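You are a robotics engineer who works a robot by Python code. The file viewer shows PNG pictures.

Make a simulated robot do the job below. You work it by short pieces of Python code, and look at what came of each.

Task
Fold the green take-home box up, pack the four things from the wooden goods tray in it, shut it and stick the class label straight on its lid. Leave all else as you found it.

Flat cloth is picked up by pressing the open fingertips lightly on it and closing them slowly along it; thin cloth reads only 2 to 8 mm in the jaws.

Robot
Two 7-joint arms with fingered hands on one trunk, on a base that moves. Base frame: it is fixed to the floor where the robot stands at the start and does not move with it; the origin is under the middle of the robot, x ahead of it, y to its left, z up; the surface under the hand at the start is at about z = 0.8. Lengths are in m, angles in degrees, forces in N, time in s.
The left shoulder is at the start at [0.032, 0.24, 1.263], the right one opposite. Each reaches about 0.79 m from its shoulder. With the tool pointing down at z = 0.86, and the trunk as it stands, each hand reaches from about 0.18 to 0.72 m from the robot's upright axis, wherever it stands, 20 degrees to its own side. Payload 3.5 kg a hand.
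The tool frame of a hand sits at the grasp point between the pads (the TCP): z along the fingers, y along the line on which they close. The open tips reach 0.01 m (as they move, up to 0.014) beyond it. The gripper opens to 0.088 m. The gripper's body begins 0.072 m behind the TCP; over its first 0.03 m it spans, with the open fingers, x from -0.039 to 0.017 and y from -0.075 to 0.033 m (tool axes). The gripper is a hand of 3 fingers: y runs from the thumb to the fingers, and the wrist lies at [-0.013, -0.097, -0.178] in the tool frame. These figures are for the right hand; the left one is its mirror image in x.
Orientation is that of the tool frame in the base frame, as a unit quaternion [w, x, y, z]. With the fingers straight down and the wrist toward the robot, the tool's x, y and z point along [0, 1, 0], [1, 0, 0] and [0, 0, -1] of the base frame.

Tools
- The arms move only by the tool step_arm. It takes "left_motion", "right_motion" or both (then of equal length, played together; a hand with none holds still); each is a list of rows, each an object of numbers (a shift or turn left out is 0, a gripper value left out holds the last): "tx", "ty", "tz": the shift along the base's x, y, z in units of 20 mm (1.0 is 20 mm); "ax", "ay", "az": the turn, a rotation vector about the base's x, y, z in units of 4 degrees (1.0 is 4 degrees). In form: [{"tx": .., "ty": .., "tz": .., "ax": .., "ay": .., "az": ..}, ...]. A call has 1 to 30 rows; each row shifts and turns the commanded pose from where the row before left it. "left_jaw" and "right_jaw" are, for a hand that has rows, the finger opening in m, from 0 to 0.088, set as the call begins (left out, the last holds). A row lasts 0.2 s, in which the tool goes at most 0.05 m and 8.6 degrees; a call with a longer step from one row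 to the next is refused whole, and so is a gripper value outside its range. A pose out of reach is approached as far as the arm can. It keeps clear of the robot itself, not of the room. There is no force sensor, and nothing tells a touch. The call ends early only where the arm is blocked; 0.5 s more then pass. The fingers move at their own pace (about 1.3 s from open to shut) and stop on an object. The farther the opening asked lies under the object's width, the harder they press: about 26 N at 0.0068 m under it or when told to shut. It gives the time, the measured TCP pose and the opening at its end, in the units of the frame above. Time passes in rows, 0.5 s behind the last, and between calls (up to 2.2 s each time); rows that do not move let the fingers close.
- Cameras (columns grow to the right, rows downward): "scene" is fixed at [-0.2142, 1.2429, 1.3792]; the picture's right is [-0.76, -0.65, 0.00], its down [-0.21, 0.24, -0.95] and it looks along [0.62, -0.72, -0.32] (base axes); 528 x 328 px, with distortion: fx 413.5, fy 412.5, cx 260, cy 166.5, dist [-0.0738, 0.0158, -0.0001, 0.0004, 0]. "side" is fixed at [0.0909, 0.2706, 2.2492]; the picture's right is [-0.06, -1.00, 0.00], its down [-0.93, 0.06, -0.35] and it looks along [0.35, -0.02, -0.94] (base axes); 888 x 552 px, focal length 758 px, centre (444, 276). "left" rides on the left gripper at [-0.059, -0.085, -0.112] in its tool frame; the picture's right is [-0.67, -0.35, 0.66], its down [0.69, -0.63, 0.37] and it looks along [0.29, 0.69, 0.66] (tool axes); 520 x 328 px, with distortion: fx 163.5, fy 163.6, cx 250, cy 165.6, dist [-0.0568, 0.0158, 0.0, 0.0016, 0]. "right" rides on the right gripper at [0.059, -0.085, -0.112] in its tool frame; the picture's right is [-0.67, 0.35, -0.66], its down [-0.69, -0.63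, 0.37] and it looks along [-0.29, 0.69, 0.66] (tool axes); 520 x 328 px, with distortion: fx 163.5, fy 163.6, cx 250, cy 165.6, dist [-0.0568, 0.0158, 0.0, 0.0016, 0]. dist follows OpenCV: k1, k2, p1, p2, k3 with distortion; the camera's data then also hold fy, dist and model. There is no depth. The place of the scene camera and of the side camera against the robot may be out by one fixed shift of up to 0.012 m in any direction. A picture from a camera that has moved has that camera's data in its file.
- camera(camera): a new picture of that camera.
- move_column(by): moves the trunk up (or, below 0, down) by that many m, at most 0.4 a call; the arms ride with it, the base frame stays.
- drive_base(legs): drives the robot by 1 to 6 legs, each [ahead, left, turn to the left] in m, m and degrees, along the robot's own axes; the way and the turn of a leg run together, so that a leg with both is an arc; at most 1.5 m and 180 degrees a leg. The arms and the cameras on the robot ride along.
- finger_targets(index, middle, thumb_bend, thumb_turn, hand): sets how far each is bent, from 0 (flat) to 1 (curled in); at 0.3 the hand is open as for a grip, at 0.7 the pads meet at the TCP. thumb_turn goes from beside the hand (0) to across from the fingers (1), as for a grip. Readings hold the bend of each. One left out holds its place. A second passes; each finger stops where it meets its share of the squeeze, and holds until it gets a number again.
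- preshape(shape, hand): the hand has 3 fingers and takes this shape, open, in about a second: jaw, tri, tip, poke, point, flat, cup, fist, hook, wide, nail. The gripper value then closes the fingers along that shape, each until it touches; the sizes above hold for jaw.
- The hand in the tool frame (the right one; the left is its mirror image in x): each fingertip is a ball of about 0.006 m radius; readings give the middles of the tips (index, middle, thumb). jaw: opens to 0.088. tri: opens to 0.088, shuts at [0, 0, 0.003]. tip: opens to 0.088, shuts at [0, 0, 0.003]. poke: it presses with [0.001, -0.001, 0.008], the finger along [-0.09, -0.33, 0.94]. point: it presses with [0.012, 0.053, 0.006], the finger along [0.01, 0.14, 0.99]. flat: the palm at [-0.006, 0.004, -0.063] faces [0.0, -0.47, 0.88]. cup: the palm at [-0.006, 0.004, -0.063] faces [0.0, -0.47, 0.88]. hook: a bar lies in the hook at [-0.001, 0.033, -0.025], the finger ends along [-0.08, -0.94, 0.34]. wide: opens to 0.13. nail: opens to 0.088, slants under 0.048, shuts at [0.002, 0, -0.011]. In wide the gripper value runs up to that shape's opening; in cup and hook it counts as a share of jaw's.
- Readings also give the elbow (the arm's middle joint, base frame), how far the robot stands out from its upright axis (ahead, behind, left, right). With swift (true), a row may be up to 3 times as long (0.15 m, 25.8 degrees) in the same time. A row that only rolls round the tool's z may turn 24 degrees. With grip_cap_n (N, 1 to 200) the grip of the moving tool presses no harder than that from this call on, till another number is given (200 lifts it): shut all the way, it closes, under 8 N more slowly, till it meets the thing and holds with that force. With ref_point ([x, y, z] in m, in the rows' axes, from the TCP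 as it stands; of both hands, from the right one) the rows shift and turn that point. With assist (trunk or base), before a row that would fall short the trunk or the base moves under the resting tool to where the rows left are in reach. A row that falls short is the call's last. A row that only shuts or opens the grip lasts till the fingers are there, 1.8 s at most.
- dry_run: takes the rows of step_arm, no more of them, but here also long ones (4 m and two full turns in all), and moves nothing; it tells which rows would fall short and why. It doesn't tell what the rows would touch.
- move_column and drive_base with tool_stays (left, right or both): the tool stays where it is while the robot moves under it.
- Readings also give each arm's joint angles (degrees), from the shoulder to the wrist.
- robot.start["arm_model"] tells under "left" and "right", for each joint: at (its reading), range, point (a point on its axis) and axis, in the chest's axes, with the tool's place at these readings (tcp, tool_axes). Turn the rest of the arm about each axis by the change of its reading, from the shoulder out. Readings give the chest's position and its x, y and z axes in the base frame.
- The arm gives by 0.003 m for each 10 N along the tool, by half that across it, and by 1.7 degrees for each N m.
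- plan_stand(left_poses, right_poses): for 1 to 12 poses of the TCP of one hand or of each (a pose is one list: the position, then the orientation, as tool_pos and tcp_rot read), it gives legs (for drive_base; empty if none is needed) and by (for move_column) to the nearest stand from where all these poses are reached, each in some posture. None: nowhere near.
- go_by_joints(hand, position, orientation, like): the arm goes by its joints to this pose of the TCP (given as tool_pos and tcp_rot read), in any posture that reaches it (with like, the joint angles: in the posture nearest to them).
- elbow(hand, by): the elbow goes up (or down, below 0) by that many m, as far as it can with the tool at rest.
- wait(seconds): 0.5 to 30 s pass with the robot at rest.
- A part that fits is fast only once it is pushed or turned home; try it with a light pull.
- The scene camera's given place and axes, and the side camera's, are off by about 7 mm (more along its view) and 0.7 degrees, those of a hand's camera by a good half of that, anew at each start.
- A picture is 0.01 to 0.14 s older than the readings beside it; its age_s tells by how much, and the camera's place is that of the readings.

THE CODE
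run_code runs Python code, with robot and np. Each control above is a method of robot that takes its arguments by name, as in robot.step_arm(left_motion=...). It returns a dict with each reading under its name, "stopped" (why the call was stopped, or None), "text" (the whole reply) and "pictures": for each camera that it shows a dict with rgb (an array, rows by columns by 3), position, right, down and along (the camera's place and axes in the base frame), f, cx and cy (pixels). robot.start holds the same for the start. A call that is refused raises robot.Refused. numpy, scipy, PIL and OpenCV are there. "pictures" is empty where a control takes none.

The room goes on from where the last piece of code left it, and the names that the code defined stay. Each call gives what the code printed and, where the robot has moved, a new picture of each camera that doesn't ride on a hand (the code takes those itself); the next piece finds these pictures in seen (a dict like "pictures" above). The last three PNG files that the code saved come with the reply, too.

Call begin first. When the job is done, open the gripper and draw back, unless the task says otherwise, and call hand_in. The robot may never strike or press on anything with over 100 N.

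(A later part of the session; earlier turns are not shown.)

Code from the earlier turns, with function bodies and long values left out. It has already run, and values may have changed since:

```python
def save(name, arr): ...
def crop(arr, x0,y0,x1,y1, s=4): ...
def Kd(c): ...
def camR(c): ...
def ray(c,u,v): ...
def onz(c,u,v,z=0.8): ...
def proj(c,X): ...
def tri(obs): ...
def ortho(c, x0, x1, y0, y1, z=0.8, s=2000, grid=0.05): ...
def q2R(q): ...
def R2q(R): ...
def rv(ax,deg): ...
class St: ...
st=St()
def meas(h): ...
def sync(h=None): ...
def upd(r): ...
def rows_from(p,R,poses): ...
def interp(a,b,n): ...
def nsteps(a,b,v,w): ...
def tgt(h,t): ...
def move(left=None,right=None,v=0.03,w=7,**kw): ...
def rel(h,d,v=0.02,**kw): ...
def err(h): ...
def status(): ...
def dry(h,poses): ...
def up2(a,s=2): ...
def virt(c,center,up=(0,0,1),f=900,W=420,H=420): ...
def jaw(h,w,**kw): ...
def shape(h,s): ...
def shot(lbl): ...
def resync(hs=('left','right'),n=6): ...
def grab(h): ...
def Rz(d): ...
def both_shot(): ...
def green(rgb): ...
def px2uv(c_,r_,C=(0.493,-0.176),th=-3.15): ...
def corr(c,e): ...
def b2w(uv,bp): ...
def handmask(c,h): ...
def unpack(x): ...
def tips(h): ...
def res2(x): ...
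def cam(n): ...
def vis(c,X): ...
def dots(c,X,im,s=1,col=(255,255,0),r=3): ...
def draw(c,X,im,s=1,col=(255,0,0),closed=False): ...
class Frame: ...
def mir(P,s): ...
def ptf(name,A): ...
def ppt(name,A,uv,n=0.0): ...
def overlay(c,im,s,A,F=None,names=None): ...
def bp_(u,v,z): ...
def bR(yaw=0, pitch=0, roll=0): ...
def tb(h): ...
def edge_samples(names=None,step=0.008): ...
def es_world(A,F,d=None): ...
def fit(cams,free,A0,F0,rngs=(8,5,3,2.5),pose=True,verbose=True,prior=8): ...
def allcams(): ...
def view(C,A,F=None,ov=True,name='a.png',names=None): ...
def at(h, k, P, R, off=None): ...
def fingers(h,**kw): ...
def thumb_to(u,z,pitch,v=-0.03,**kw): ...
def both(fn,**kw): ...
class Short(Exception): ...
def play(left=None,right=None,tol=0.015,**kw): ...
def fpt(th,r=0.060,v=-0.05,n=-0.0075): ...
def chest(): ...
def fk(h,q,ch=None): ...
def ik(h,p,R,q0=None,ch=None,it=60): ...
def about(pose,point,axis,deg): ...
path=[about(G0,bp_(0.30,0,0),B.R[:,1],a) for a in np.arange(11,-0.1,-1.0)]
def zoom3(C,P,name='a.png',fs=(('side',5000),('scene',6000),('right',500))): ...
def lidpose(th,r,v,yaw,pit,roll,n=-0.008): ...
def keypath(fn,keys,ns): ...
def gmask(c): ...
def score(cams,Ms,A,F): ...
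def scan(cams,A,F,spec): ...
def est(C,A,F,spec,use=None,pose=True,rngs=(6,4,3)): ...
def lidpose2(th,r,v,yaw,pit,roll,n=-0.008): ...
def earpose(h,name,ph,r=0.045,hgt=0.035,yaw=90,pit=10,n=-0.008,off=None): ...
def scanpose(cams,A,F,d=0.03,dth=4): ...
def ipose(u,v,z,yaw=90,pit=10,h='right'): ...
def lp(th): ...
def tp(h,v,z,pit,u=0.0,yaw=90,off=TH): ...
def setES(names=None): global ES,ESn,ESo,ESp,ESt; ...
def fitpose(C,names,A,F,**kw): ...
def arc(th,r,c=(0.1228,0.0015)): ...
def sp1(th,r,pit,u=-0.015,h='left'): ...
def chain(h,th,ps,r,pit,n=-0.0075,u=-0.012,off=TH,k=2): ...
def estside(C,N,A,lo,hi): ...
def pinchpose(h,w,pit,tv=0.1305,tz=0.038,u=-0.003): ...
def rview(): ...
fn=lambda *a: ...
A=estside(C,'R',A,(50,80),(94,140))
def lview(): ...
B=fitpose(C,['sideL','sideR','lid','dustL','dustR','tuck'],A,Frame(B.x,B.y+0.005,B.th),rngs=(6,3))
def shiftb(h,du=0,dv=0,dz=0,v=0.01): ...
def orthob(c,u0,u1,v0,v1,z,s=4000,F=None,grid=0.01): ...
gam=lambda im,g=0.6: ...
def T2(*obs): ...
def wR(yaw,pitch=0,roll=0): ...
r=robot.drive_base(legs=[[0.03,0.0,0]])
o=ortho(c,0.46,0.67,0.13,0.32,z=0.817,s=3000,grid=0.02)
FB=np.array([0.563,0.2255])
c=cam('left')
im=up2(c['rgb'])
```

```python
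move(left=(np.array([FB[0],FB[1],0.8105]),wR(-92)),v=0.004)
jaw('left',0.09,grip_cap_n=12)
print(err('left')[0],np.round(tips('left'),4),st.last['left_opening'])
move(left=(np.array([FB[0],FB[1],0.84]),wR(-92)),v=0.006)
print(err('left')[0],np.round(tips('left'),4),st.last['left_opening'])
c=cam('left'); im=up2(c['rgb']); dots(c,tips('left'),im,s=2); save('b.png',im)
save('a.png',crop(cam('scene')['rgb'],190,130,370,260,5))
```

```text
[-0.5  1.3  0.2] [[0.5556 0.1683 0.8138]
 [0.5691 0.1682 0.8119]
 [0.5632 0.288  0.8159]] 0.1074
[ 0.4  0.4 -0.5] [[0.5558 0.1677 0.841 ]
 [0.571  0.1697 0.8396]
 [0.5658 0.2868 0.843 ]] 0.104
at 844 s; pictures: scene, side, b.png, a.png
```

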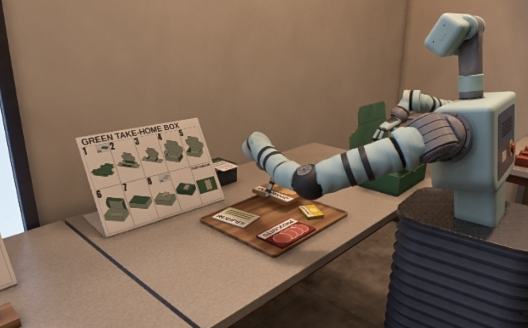

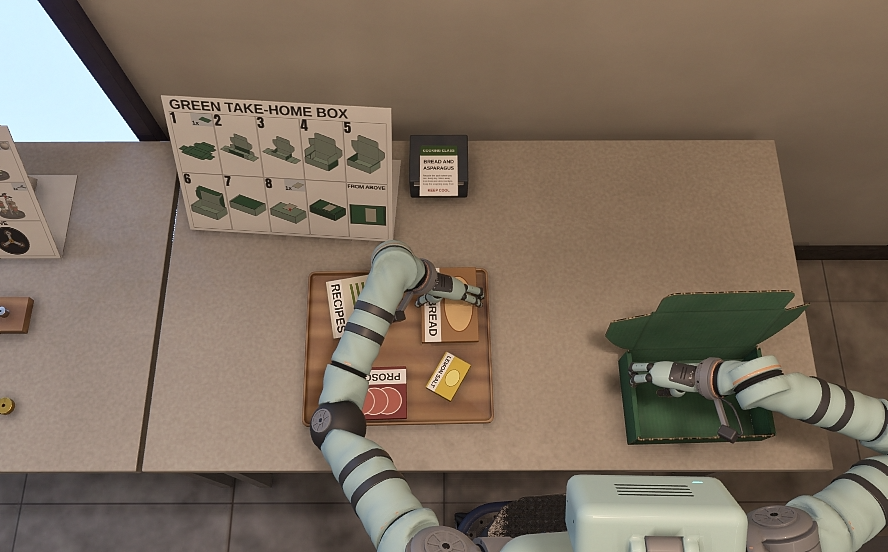

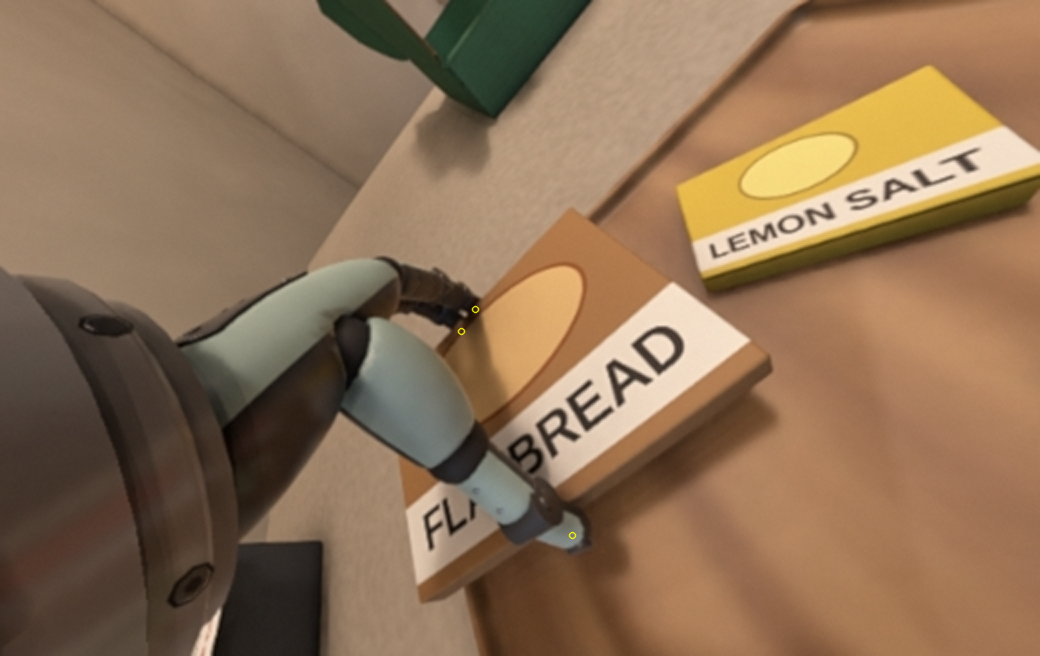

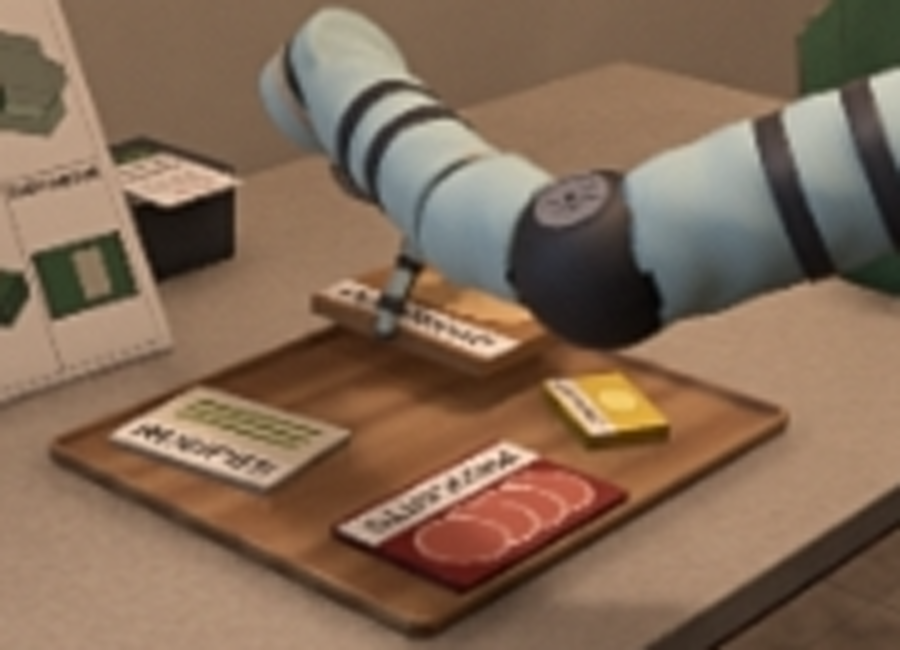

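```python
pr=(np.array([0.27,-0.42,0.98]),wR(40,10))
print(dry('right',interp(st.cmd['right'],pr,12)))
move(right=pr,v=0.04)
k1=(np.array([0.48,0.10,0.86]),wR(-50)); k2=(np.array([0.36,0.04,0.905]),bR(0)); k3=(bp_(0.003,0,0.105),bR(0)); k4=(bp_(0.003,0,0.005),bR(0))
path=interp(st.cmd['left'],k1,7)+interp(k1,k2,8)+interp(k2,k3,8)+interp(k3,k4,4)
print(dry('left',path))
```

```text
right hand would fall short: row 2 (row 2: joint 4 at its end (1 is at the shoulder); short by 0.028 m and 2.0 degrees; another posture of the arm reaches the last pose; with assist the robot looks for a place from which the rows are in reach)
right fingertips at the last pose, as now bent (base frame): [[0.285, -0.403, 0.98], [0.295, -0.414, 0.98], [0.252, -0.437, 0.973]]
NOTE: ['right hand out of reach, approached as far as the arm can: row 1 (row 1: joint 4 at its end (1 is at the shoulder); short by 0.012 m and 1.0 degrees)']
{'right': (array([ 74.9, 300.5, -14.6]), array([ 0.6,  2.4, 22.5]))}
Traceback (most recent call last):
  File "code110", line 3, in <module>
    move(right=pr,v=0.04)
    ~~~~^^^^^^^^^^^^^^^^^
  File "code3", line 51, in move
    return play(**{k:interp(st.cmd[k],T[k],n) for k in T},**kw)
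  File "code27", line 19, in play
    raise Short()
Short
at 846 s; pictures: scene, side
```

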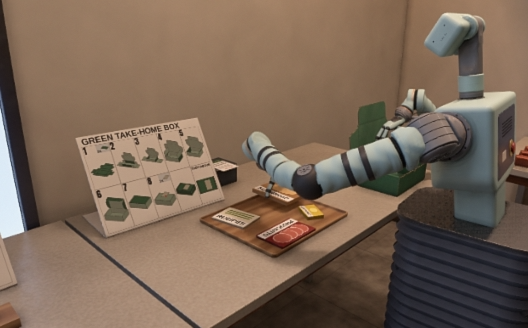

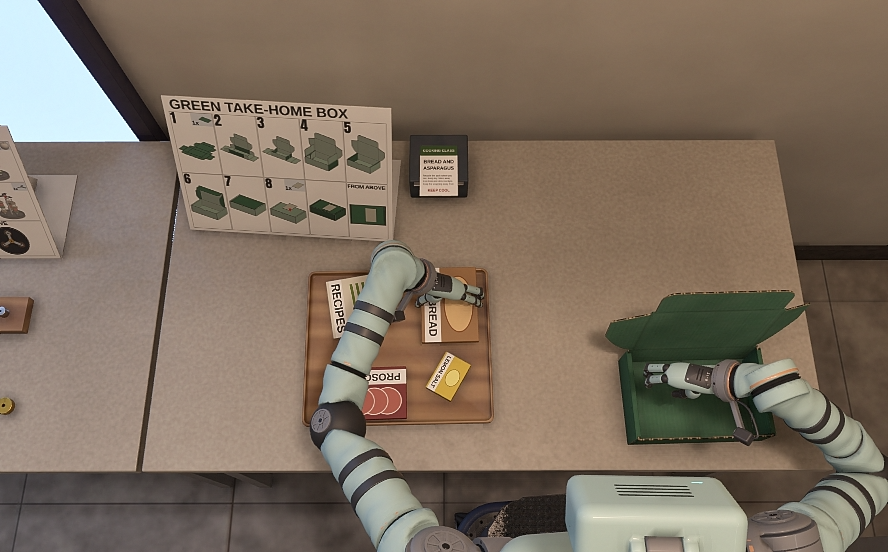

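```python
def okp(h,poses):
    s=dry(h,poses)
    s=s if isinstance(s,str) else str(s)
    return s.startswith('every row'),s
def go(h,keys,v=0.03,w=7,**kw):
    path=[];cur=st.cmd[h]
    for k in keys:
        if not isinstance(k,tuple): k=(np.array(k),cur[1])
        d=np.linalg.norm(k[0]-cur[0]); a=np.degrees(np.arccos(np.clip((np.trace(k[1]@cur[1].T)-1)/2,-1,1)))
        n=max(1,int(np.ceil(max(d/v,a/w))))
        path+=interp(cur,k,n); cur=k
    sub=path if len(path)<=30 else [path[i] for i in np.unique(np.linspace(0,len(path)-1,30).round().astype(int))]
    ok,s=okp(h,sub)
    if not ok:
        print('NOT MOVED:',s); raise Short()
    return play(**{h:path},**kw)
sync(); 
p,R=meas('right'); st.cmd['right']=(p,R)
print(type(dry('right',[(p+[0,0,0.001],R)])))
```

```text
<class 'str'>
at 846 s; pictures: scene, side
```

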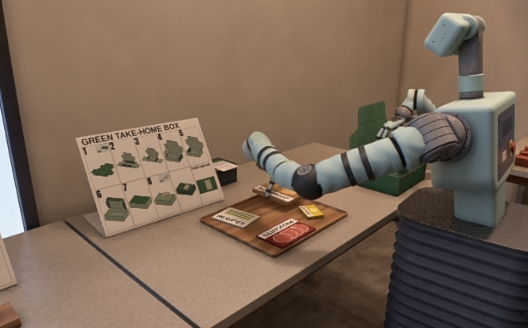

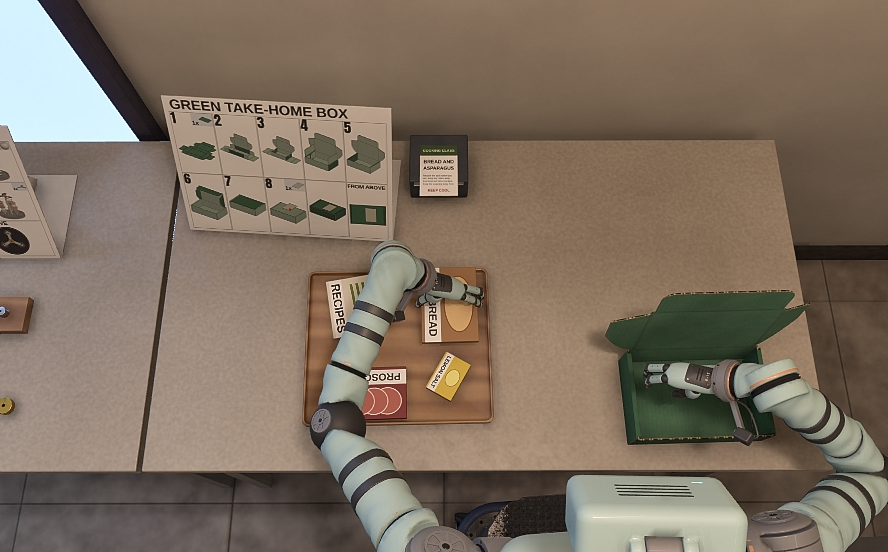

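```python
status()
go('right',[(np.array([0.365,-0.16,0.95]),bR(90,5)),(np.array([0.345,-0.36,0.95]),bR(90,5)),(np.array([0.25,-0.55,0.97]),bR(70,5))],v=0.04)
k1=(np.array([0.48,0.10,0.86]),wR(-50)); k2=(np.array([0.36,0.04,0.905]),bR(0)); k3=(bp_(0.003,0,0.105),bR(0)); k4=(bp_(0.003,0,0.005),bR(0))
path=interp(st.cmd['left'],k1,7)+interp(k1,k2,8)+interp(k2,k3,8)+interp(k3,k4,4)
print(dry('left',path)); status()
```

```text
left [0.5622 0.2255 0.8396] err [0. 0. 0.] [0. 0. 0.] open 0.1038 q [58.6, 42.6, -34.8, 70.7, 122.3, -97.6, -36.5] elb [0.3052, 0.4258, 1.0034]
right [ 0.3449 -0.1195  0.9654] err [0. 0. 0.] [0. 0. 0.] open 0.0329 q [24.6, 54.5, 0.4, 144.2, 111.4, -96.7, 31.1] elb [0.168, -0.4322, 0.9608]
NOT MOVED: right hand would fall short: row 14, 15, 16 (row 14: joint 5 at its end (1 is at the shoulder); short by 0.024 m and 2.0 degrees; another posture of the arm reaches the last pose; with assist the robot looks for a place from which the rows are in reach)
right fingertips at the last pose, as now bent (base frame): [[0.254, -0.528, 0.968], [0.268, -0.534, 0.968], [0.24, -0.574, 0.965]]
Traceback (most recent call last):
  File "code112", line 2, in <module>
    go('right',[(np.array([0.365,-0.16,0.95]),bR(90,5)),(np.array([0.345,-0.36,0.95]),bR(90,5)),(np.array([0.25,-0.55,0.97]),bR(70,5))],v=0.04)
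    ~~^^^^^^^^^^^^^^^^^^^^^^^^^^^^^^^^^^^^^^^^^^^^^^^^^^^^^^^^^^^^^^^^^^^^^^^^^^^^^^^^^^^^^^^^^^^^^^^^^^^^^^^^^^^^^^^^^^^^^^^^^^^^^^^^^^^^^^^^^
  File "code111", line 15, in go
    print('NOT MOVED:',s); raise Short()
                           ^^^^^^^^^^^^^
Short
at 846 s; pictures: scene, side
```

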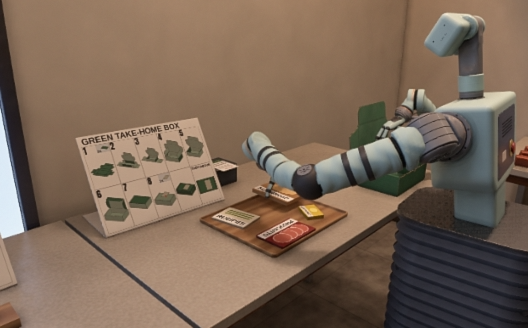

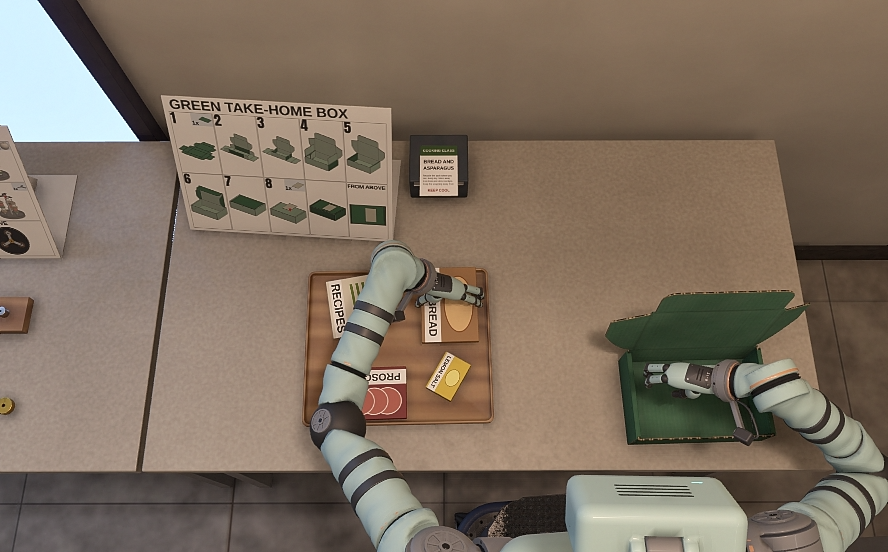

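```python
go('right',[(np.array([0.365,-0.16,0.95]),bR(90,5)),(np.array([0.345,-0.36,0.95]),bR(80,5)),(np.array([0.27,-0.55,0.97]),bR(20,5))],v=0.04)
k1=(np.array([0.48,0.10,0.86]),wR(-50)); k2=(np.array([0.36,0.04,0.905]),bR(0)); k3=(bp_(0.003,0,0.105),bR(0)); k4=(bp_(0.003,0,0.005),bR(0))
path=interp(st.cmd['left'],k1,7)+interp(k1,k2,8)+interp(k2,k3,8)+interp(k3,k4,4)
print(dry('left',path)); status()
```

```text
left hand would fall short: row 23, 27 (row 23: the arm would meet the robot's body; short by 0.021 m and 0.0 degrees; no clear posture reaches the last pose from here; it does with the base -0.071 m ahead and -0.071 to the left; it does with the tool turned by [-15.0, 1.0, 0.0] degrees about the base axes; with assist the robot looks for a place from which the rows are in reach)
left fingertips at the last pose, as now bent (base frame): [[0.411, -0.221, 0.807], [0.411, -0.207, 0.806], [0.293, -0.211, 0.809]]
left [0.5627 0.2255 0.8406] err [0.5 0.  1. ] [ 0.1 -0.  -0. ] open 0.1049 q [58.7, 42.5, -34.8, 70.4, 122.3, -97.7, -36.6] elb [0.3086, 0.427, 1.0025]
right [ 0.2696 -0.5515  0.9693] err [-0.4 -1.5 -0.7] [-0.3  0.2 -0.4] open 0.0329 q [-19.8, 53.8, 66.2, 102.7, 128.6, -113.2, 0.8] elb [-0.035, -0.4555, 0.9905]
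at 851 s; pictures: scene, side
```

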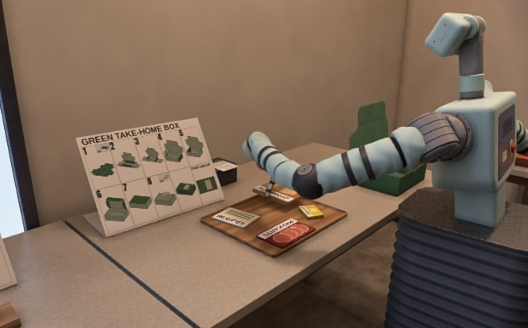

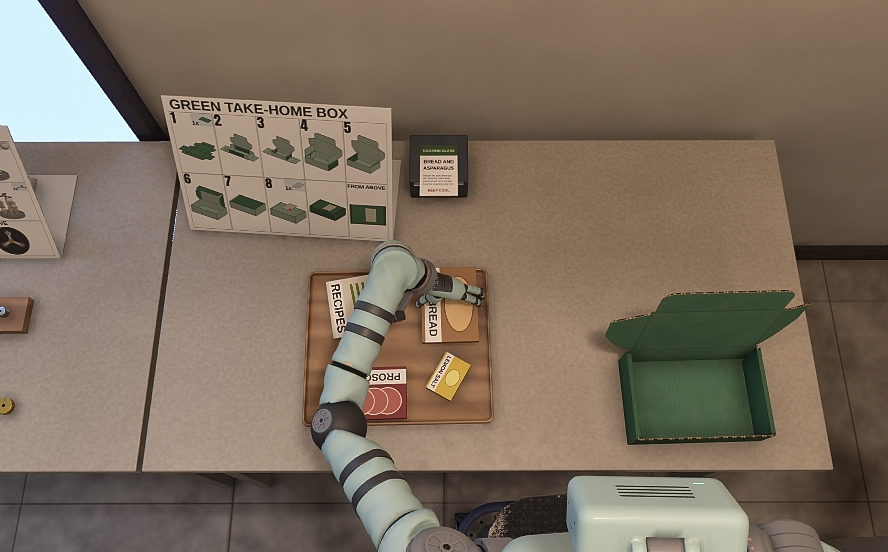

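```python
def drive(a,l,t=0,**kw):
    r=robot.drive_base(legs=[[a,l,t]],**kw); upd(r); sync(); resync()
    print('base',r['robot x, y, heading'],r['stopped'])
go('left',[np.array([FB[0],FB[1],0.855]),(np.array([0.52,0.21,0.855]),wR(-50))],v=0.015,w=5)
drive(-0.09,-0.13)
status()
k2=(np.array([0.355,0.06,0.905]),bR(0))
path=interp(st.cmd['left'],k2,8)+interp(k2,k3,8)+interp(k3,k4,4)
print(dry('left',path))
C=allcams(); save('a.png',up2(C['left']['rgb']))
view(C,A,B,True,'b.png')
```

```text
resync left [ 0.8 -0.3  0.8]
resync right [ 0.5  1.7 -0.1]
base [-0.0922, -0.0869, 0.3] None
left [0.4304 0.0774 0.8557] err [ 0.1 -0.9 -0.1] [-0.  0.  0.] open 0.1042 q [47.6, 53.6, -36.2, 105.5, 87.9, -74.8, 18.7] elb [0.1674, 0.3542, 0.9969]
right [ 0.1791 -0.6808  0.969 ] err [ 0.3 -0.2  0.1] [ 0. -0.  0.] open 0.0329 q [-20.3, 53.9, 66.0, 102.6, 128.6, -112.3, 0.2] elb [-0.1279, -0.585, 0.9899]
every row is in reach
left fingertips at the last pose, as now bent (base frame): [[0.411, -0.221, 0.808], [0.411, -0.207, 0.806], [0.293, -0.211, 0.808]]
at 860 s; pictures: scene, side, a.png, b.png
```

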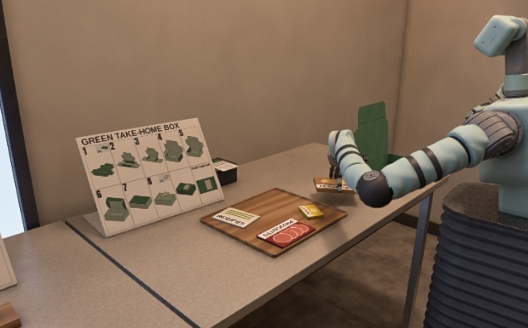

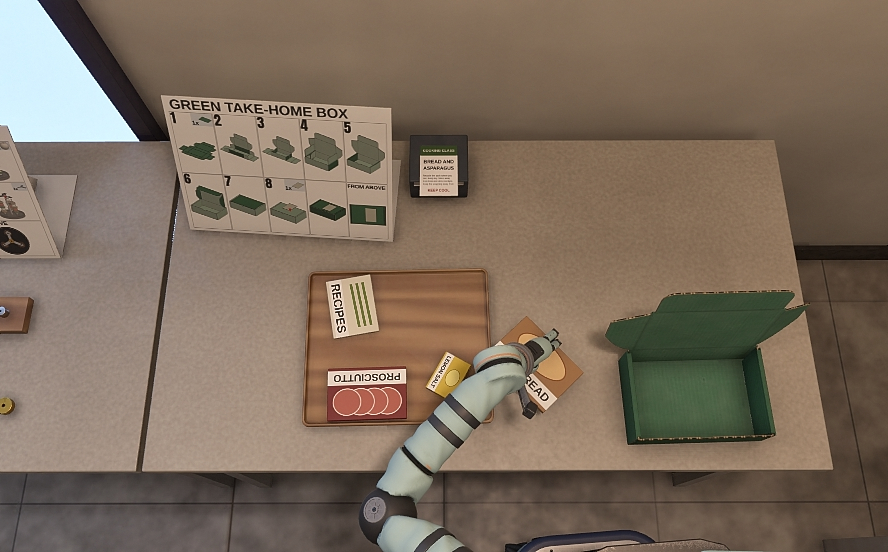

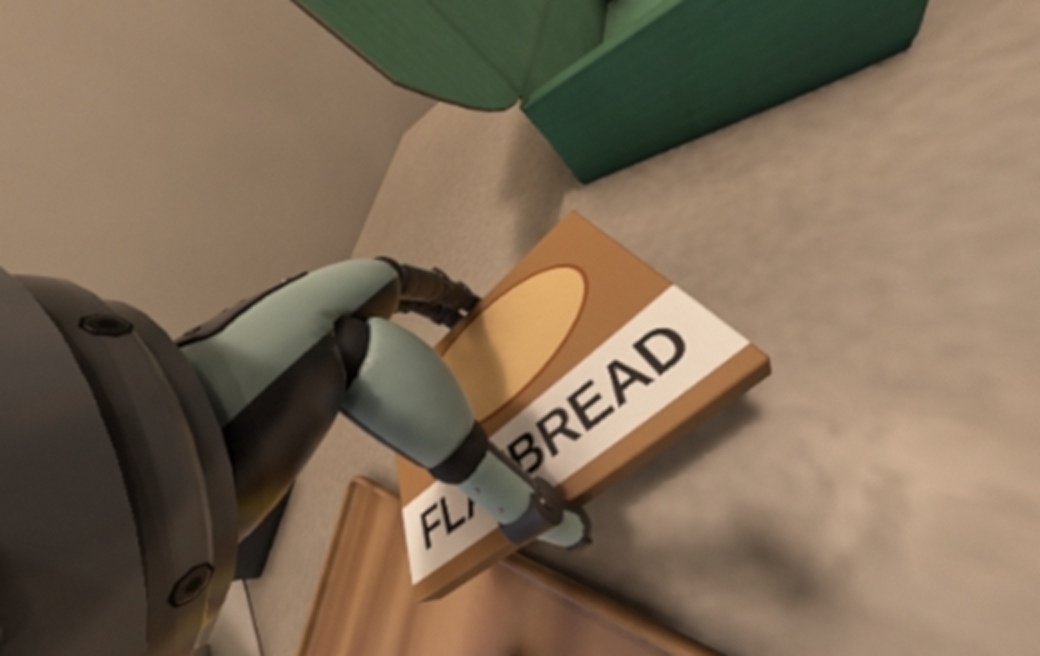

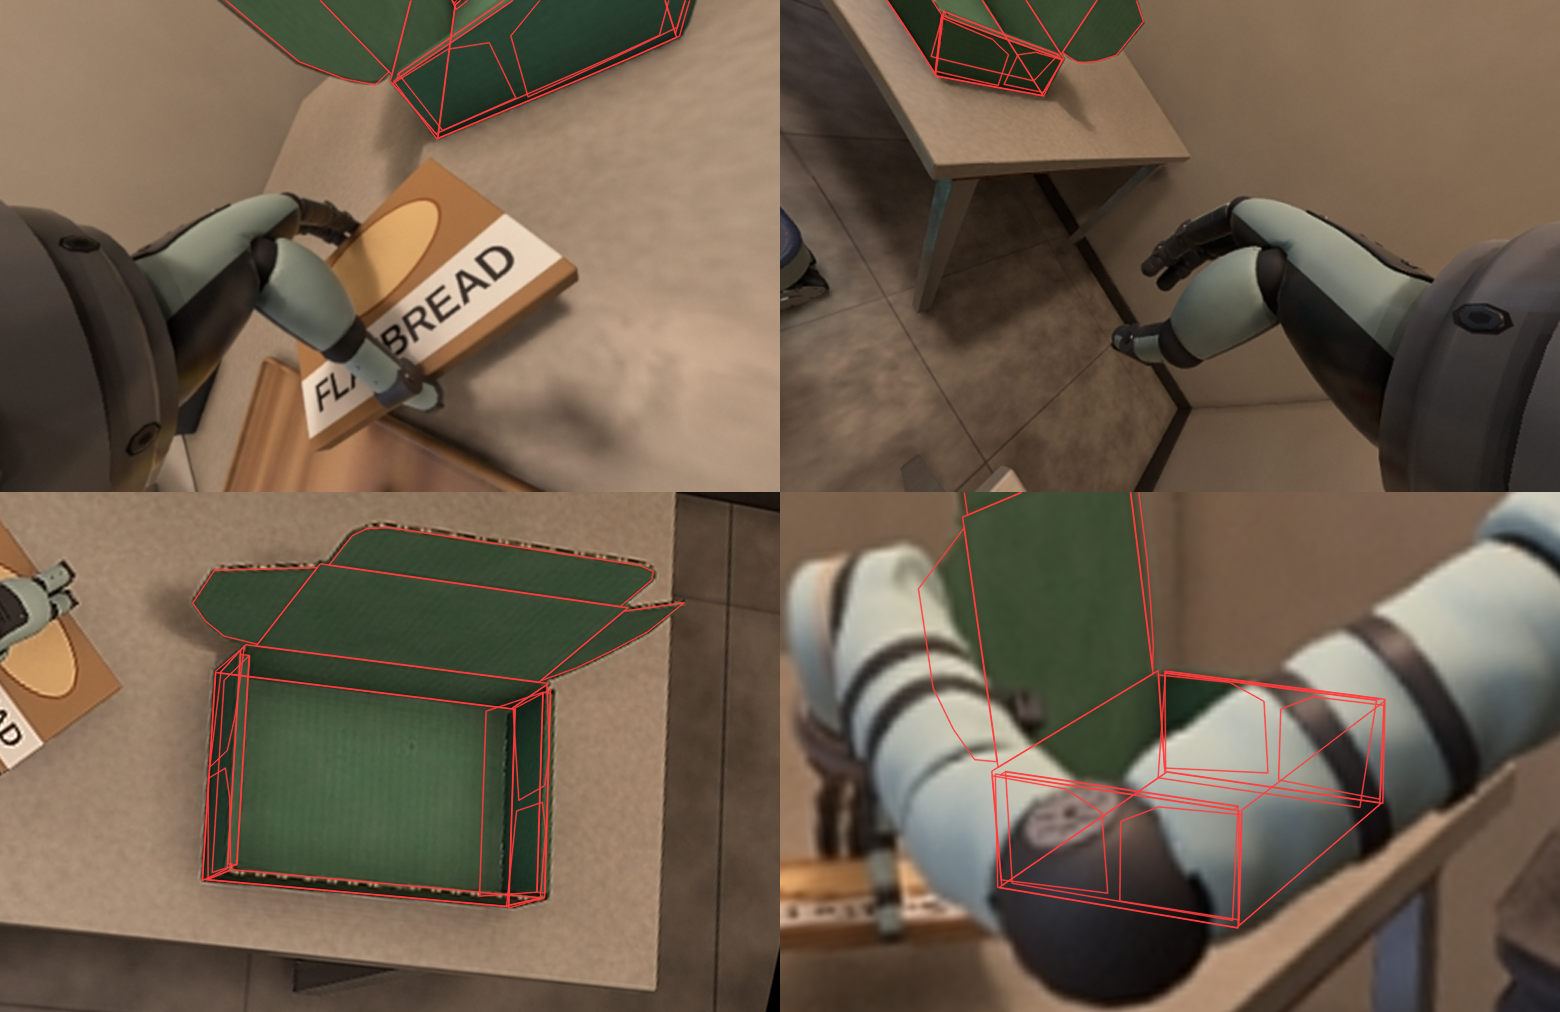

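```python
A['brR']=90;A['inR']=90;A['sideR']=90
go('left',[k2,(bp_(0.001,0,0.105),bR(0)),(bp_(0.001,0,0.06),bR(0))],v=0.015,w=5)
status(); print(tb('left'))
C=allcams(); view(C,A,B,True,'b.png')
```

```text
left [ 0.3521 -0.2128  0.8583] err [ 1.8  0.5 -1.7] [ 0.2 -0.2 -0.2] open 0.1039 q [77.0, 7.7, -68.8, 94.8, 70.7, -123.0, 131.1] elb [0.2623, 0.0913, 1.0093]
right [ 0.1791 -0.681   0.969 ] err [ 0.3 -0.4  0.1] [ 0. -0.  0.] open 0.0329 q [-20.5, 53.9, 66.2, 103.0, 128.7, -112.2, 0.5] elb [-0.1254, -0.5863, 0.9934]
[[ 60.6  -5.1  59.8]
 [ 59.2   9.4  58.4]
 [-57.9  -1.1  61.7]]
at 867 s; pictures: scene, side, b.png
```

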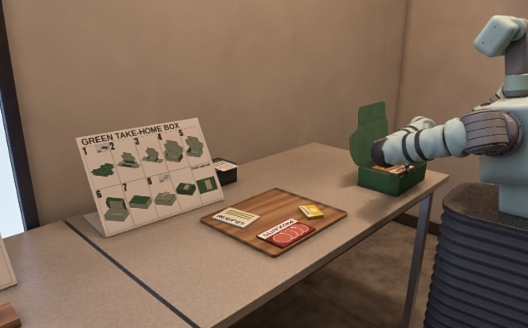

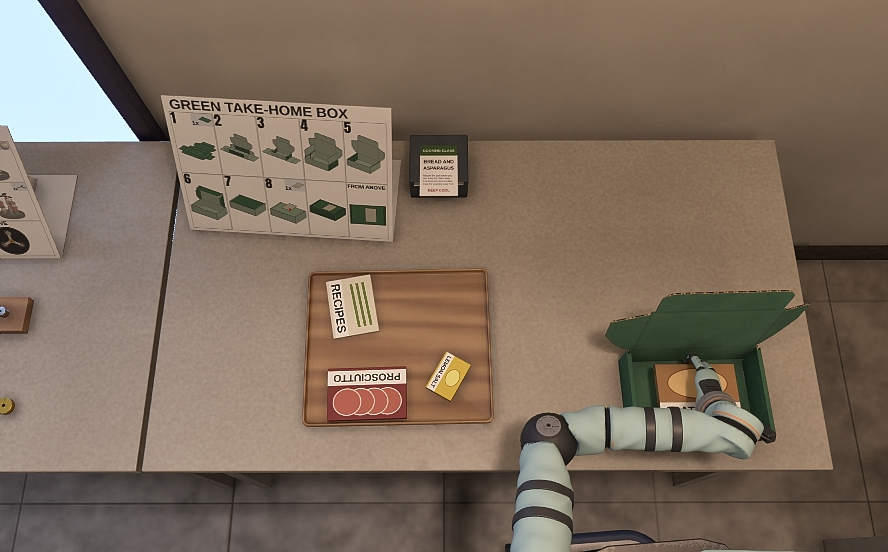

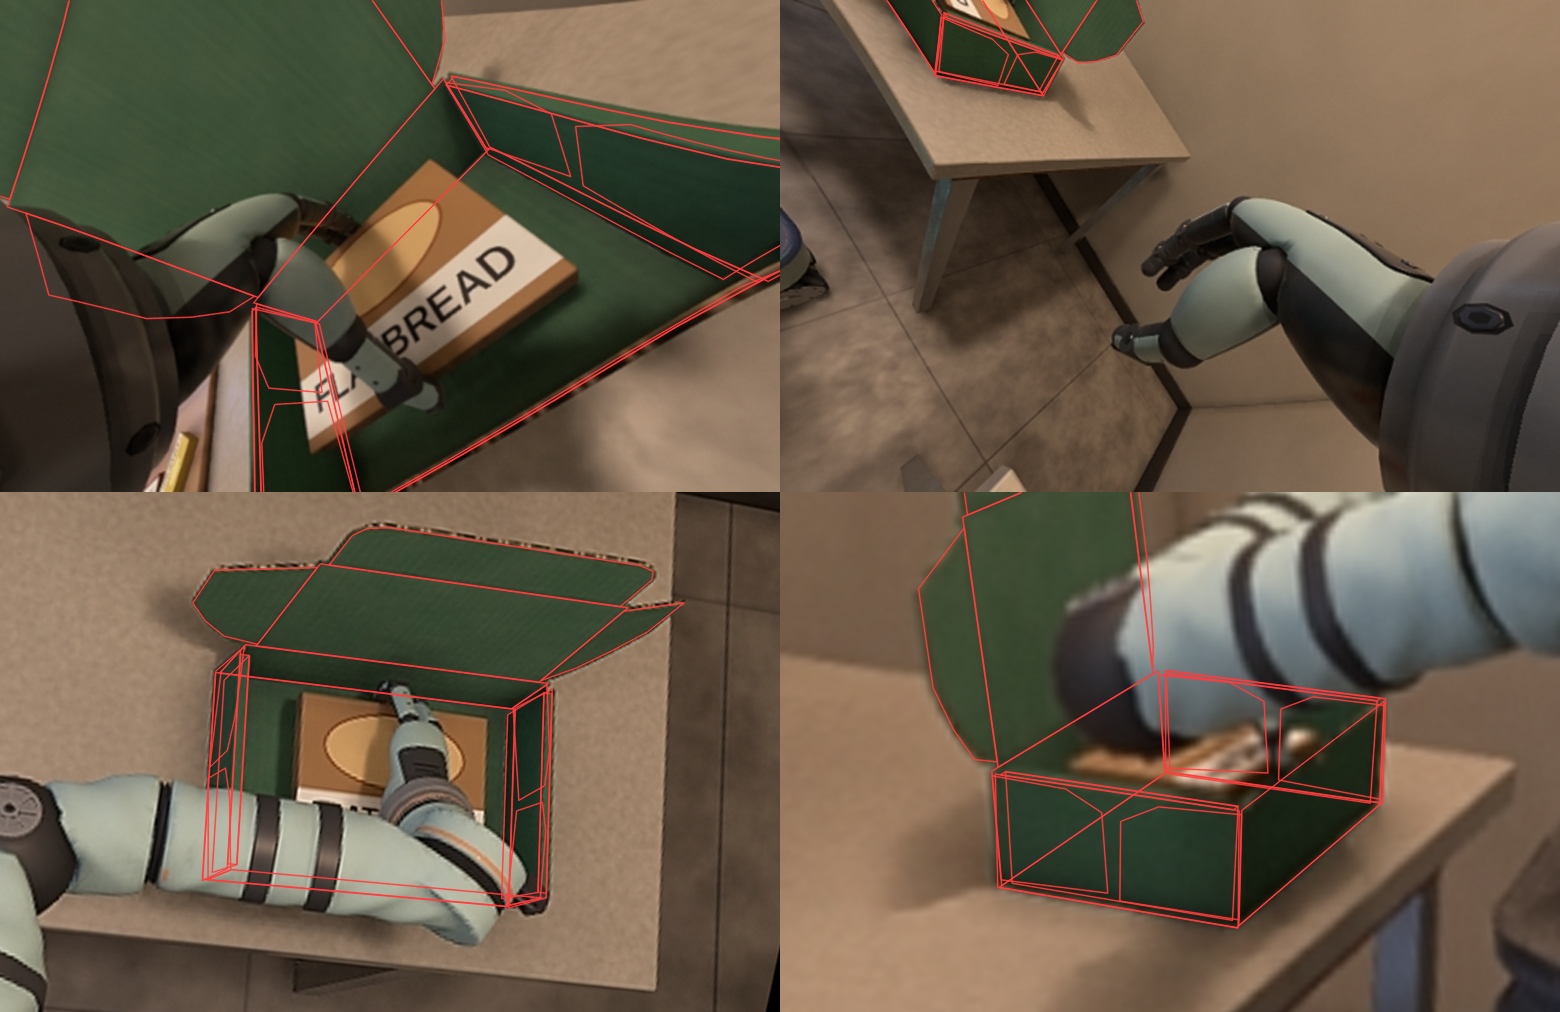

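```python
go('left',[bp_(0.001,0,0.02)],v=0.01)
for z in [0.012,0.009,0.007,0.005]:
    go('left',[bp_(0.001,0,z)],v=0.004)
    e=err('left')[0]; print(z,e,tb('left')[:,2],st.last['left_opening'])
    if e[2]>0.5: break
jaw('left',0.118)
print(tb('left'),st.last['left_opening'])
go('left',[bp_(0.0,0,0.03)],v=0.008)
save('a.png',up2(cam('left')['rgb']))
go('left',[bp_(-0.003,0,0.115)],v=0.02)
C=allcams(); view(C,A,B,True,'b.png')
```

```text
0.012 [ 0.3  0.8 -0.4] [13.2 11.7 16.1] 0.1039
0.009 [1.4 0.6 2. ] [13.1 11.5 15. ] 0.1039
[[ 68.2  -5.1  14.5]
 [ 69.2   9.9  13.8]
 [-62.4   0.1  15.2]] 0.1194
at 874 s; pictures: scene, side, a.png, b.png
```

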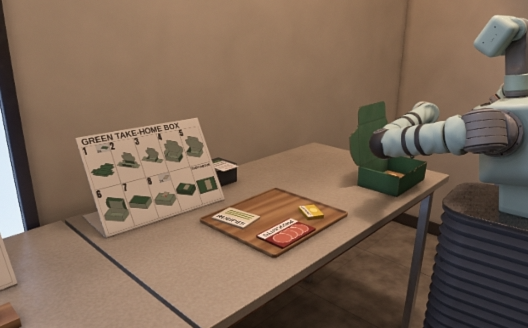

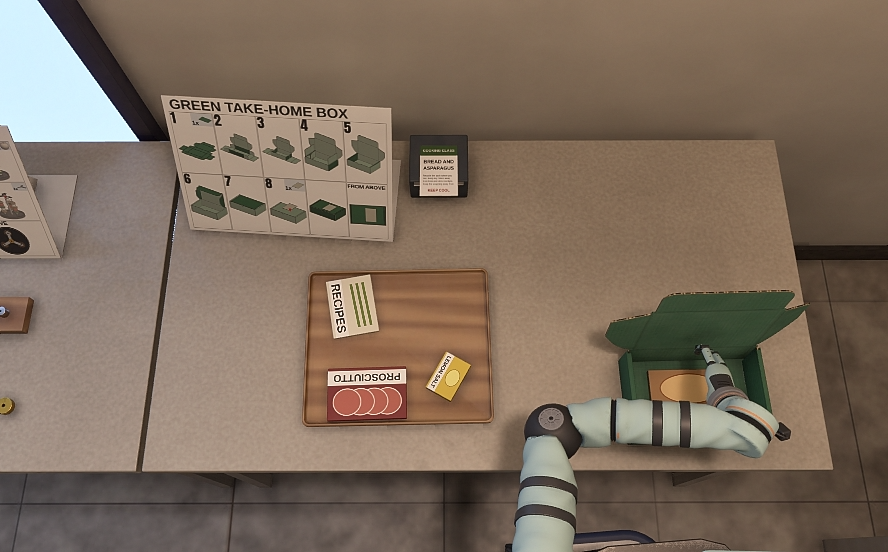

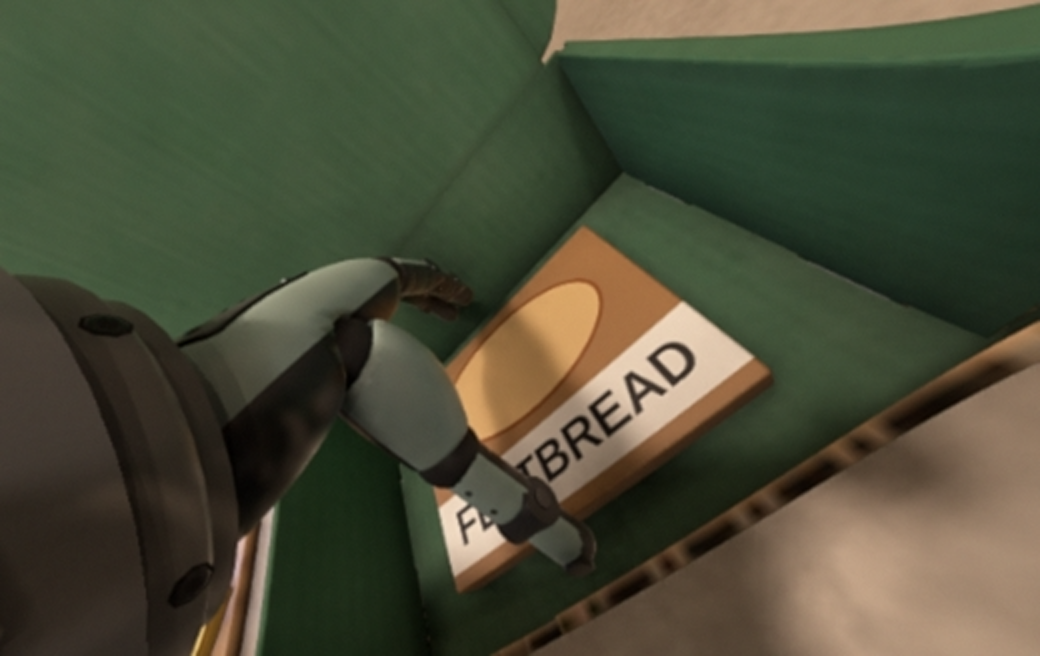

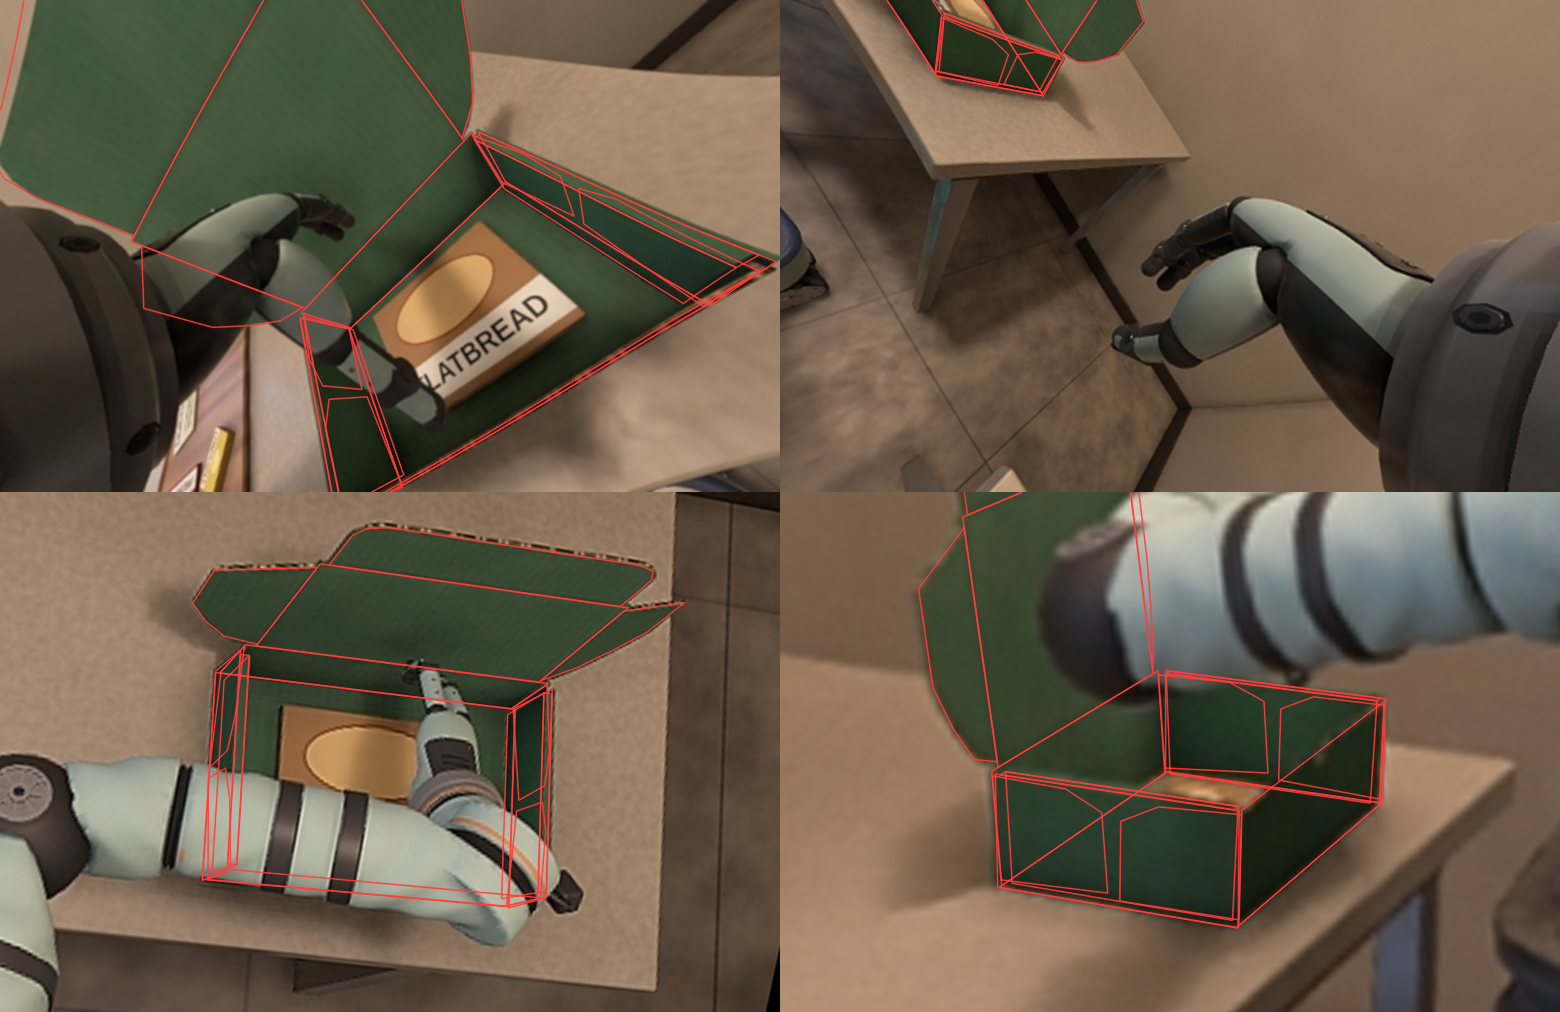

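```python
go('left',[(np.array([0.35,0.02,0.915]),bR(0)),(np.array([0.40,0.395,0.86]),wR(-2))],v=0.035)
status()
c=cam('left'); S=cam('side')
o=ortho(c,0.32,0.48,0.28,0.50,z=0.815,s=3500,grid=0.02)
save('a.png',o); save('b.png',up2(c['rgb'])); PC=c
```

```text
left [0.3997 0.3927 0.8584] err [-0.3 -2.3 -1.6] [ 0.1 -0.4 -0.1] open 0.1183 q [15.7, 89.6, -19.9, 99.4, 87.3, -46.0, 30.8] elb [0.0253, 0.4492, 1.1107]
right [ 0.1797 -0.6801  0.9693] err [0.9 0.5 0.4] [ 0. -0.  0.] open 0.0329 q [-20.4, 54.1, 66.1, 102.6, 128.7, -112.3, 0.3] elb [-0.1279, -0.5858, 0.9919]
at 879 s; pictures: scene, side, a.png, b.png
```

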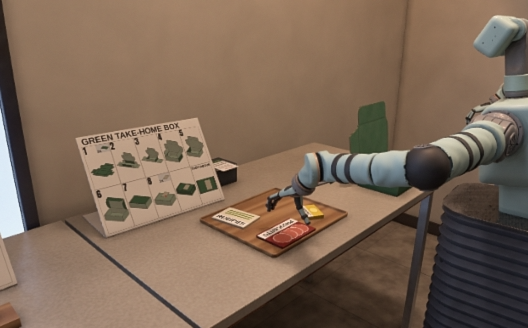

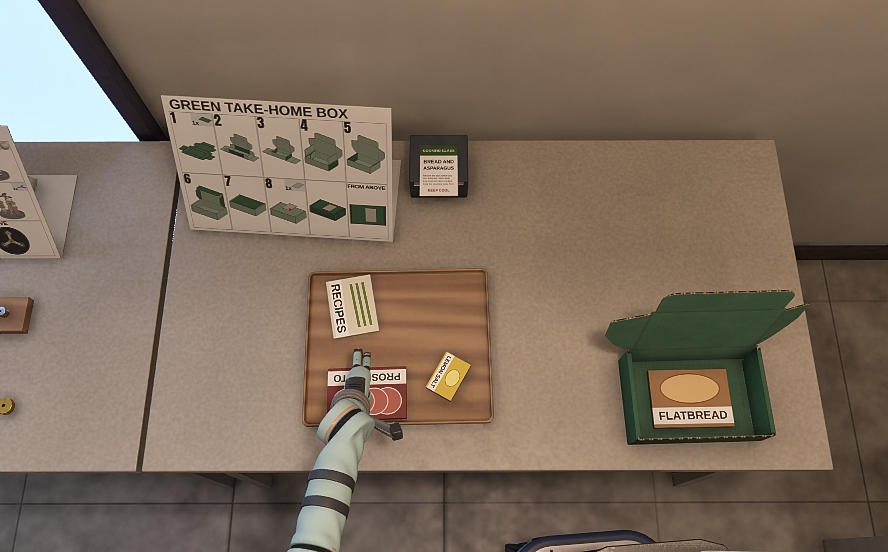

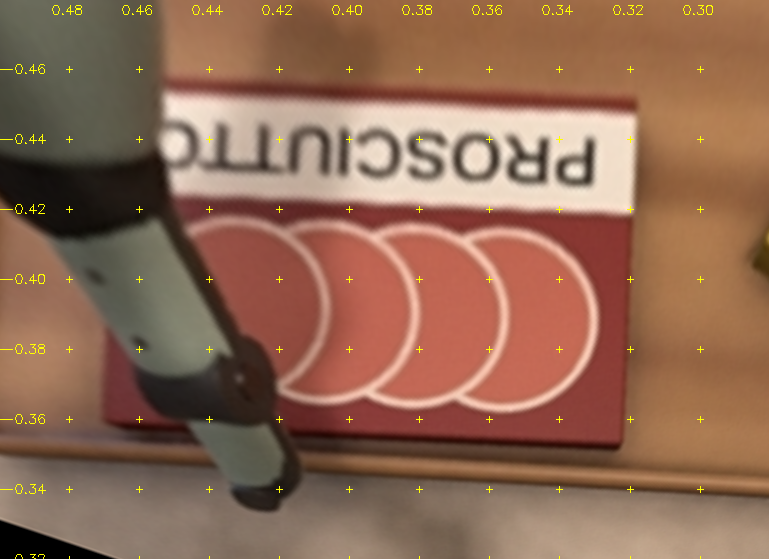

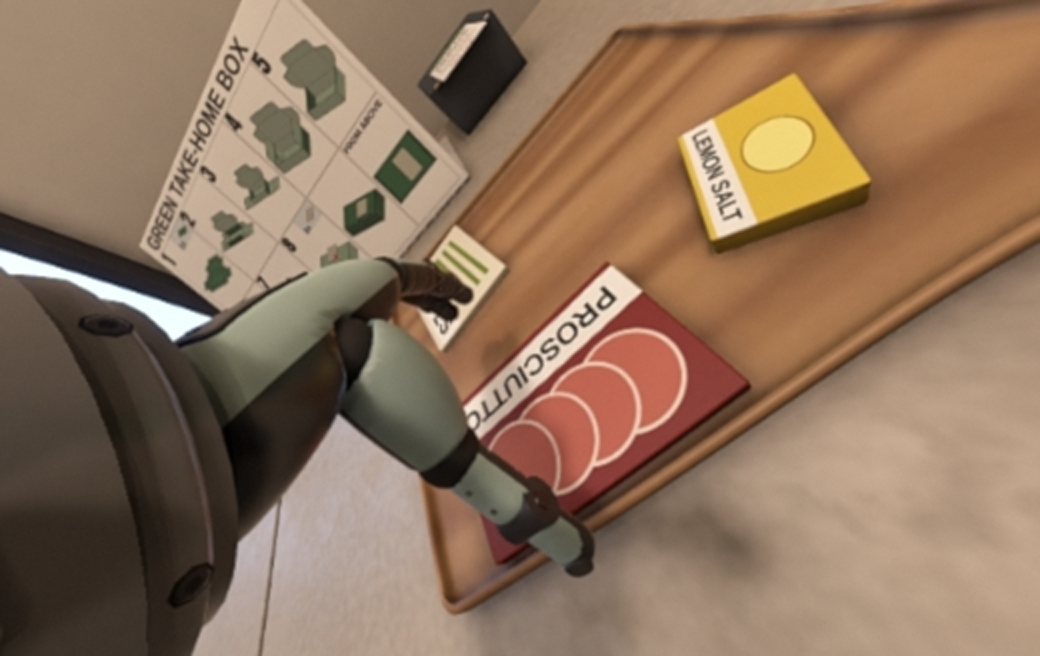

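```python
PR=np.array([0.405,0.395])
jaw('left',0.05)
go('left',[np.array([PR[0],PR[1],0.832])],v=0.01)
for z in [0.828,0.826,0.824,0.822,0.820]:
    go('left',[np.array([PR[0],PR[1],z])],v=0.004)
    e=err('left')[0]; print(z,e,np.round(tips('left')[:,2],4),st.last['left_opening'])
    if e[2]>1.0: break
go('left',[np.array([PR[0]+0.022,PR[1],z])],v=0.004)
print(err('left')[0],np.round(tips('left'),4))
c=cam('left')
o=ortho(c,0.32,0.50,0.28,0.50,z=0.815,s=3500,grid=0.02)
save('a.png',o); save('b.png',up2(c['rgb']))
```

```text
0.828 [ 0.8 -0.8 -1.3] [0.8238 0.8236 0.8244] 0.0492
0.826 [ 1.1 -0.8 -1. ] [0.8221 0.8219 0.8227] 0.0492
0.824 [ 0.1 -1.5  0.3] [0.8219 0.8212 0.822 ] 0.0493
0.822 [1.5 0.1 1.6] [0.8208 0.8205 0.8213] 0.0494
[ 1.5 -1.4  1.2] [[0.4628 0.3876 0.8207]
 [0.458  0.401  0.8202]
 [0.3909 0.3952 0.8195]]
at 886 s; pictures: scene, side, a.png, b.png
```

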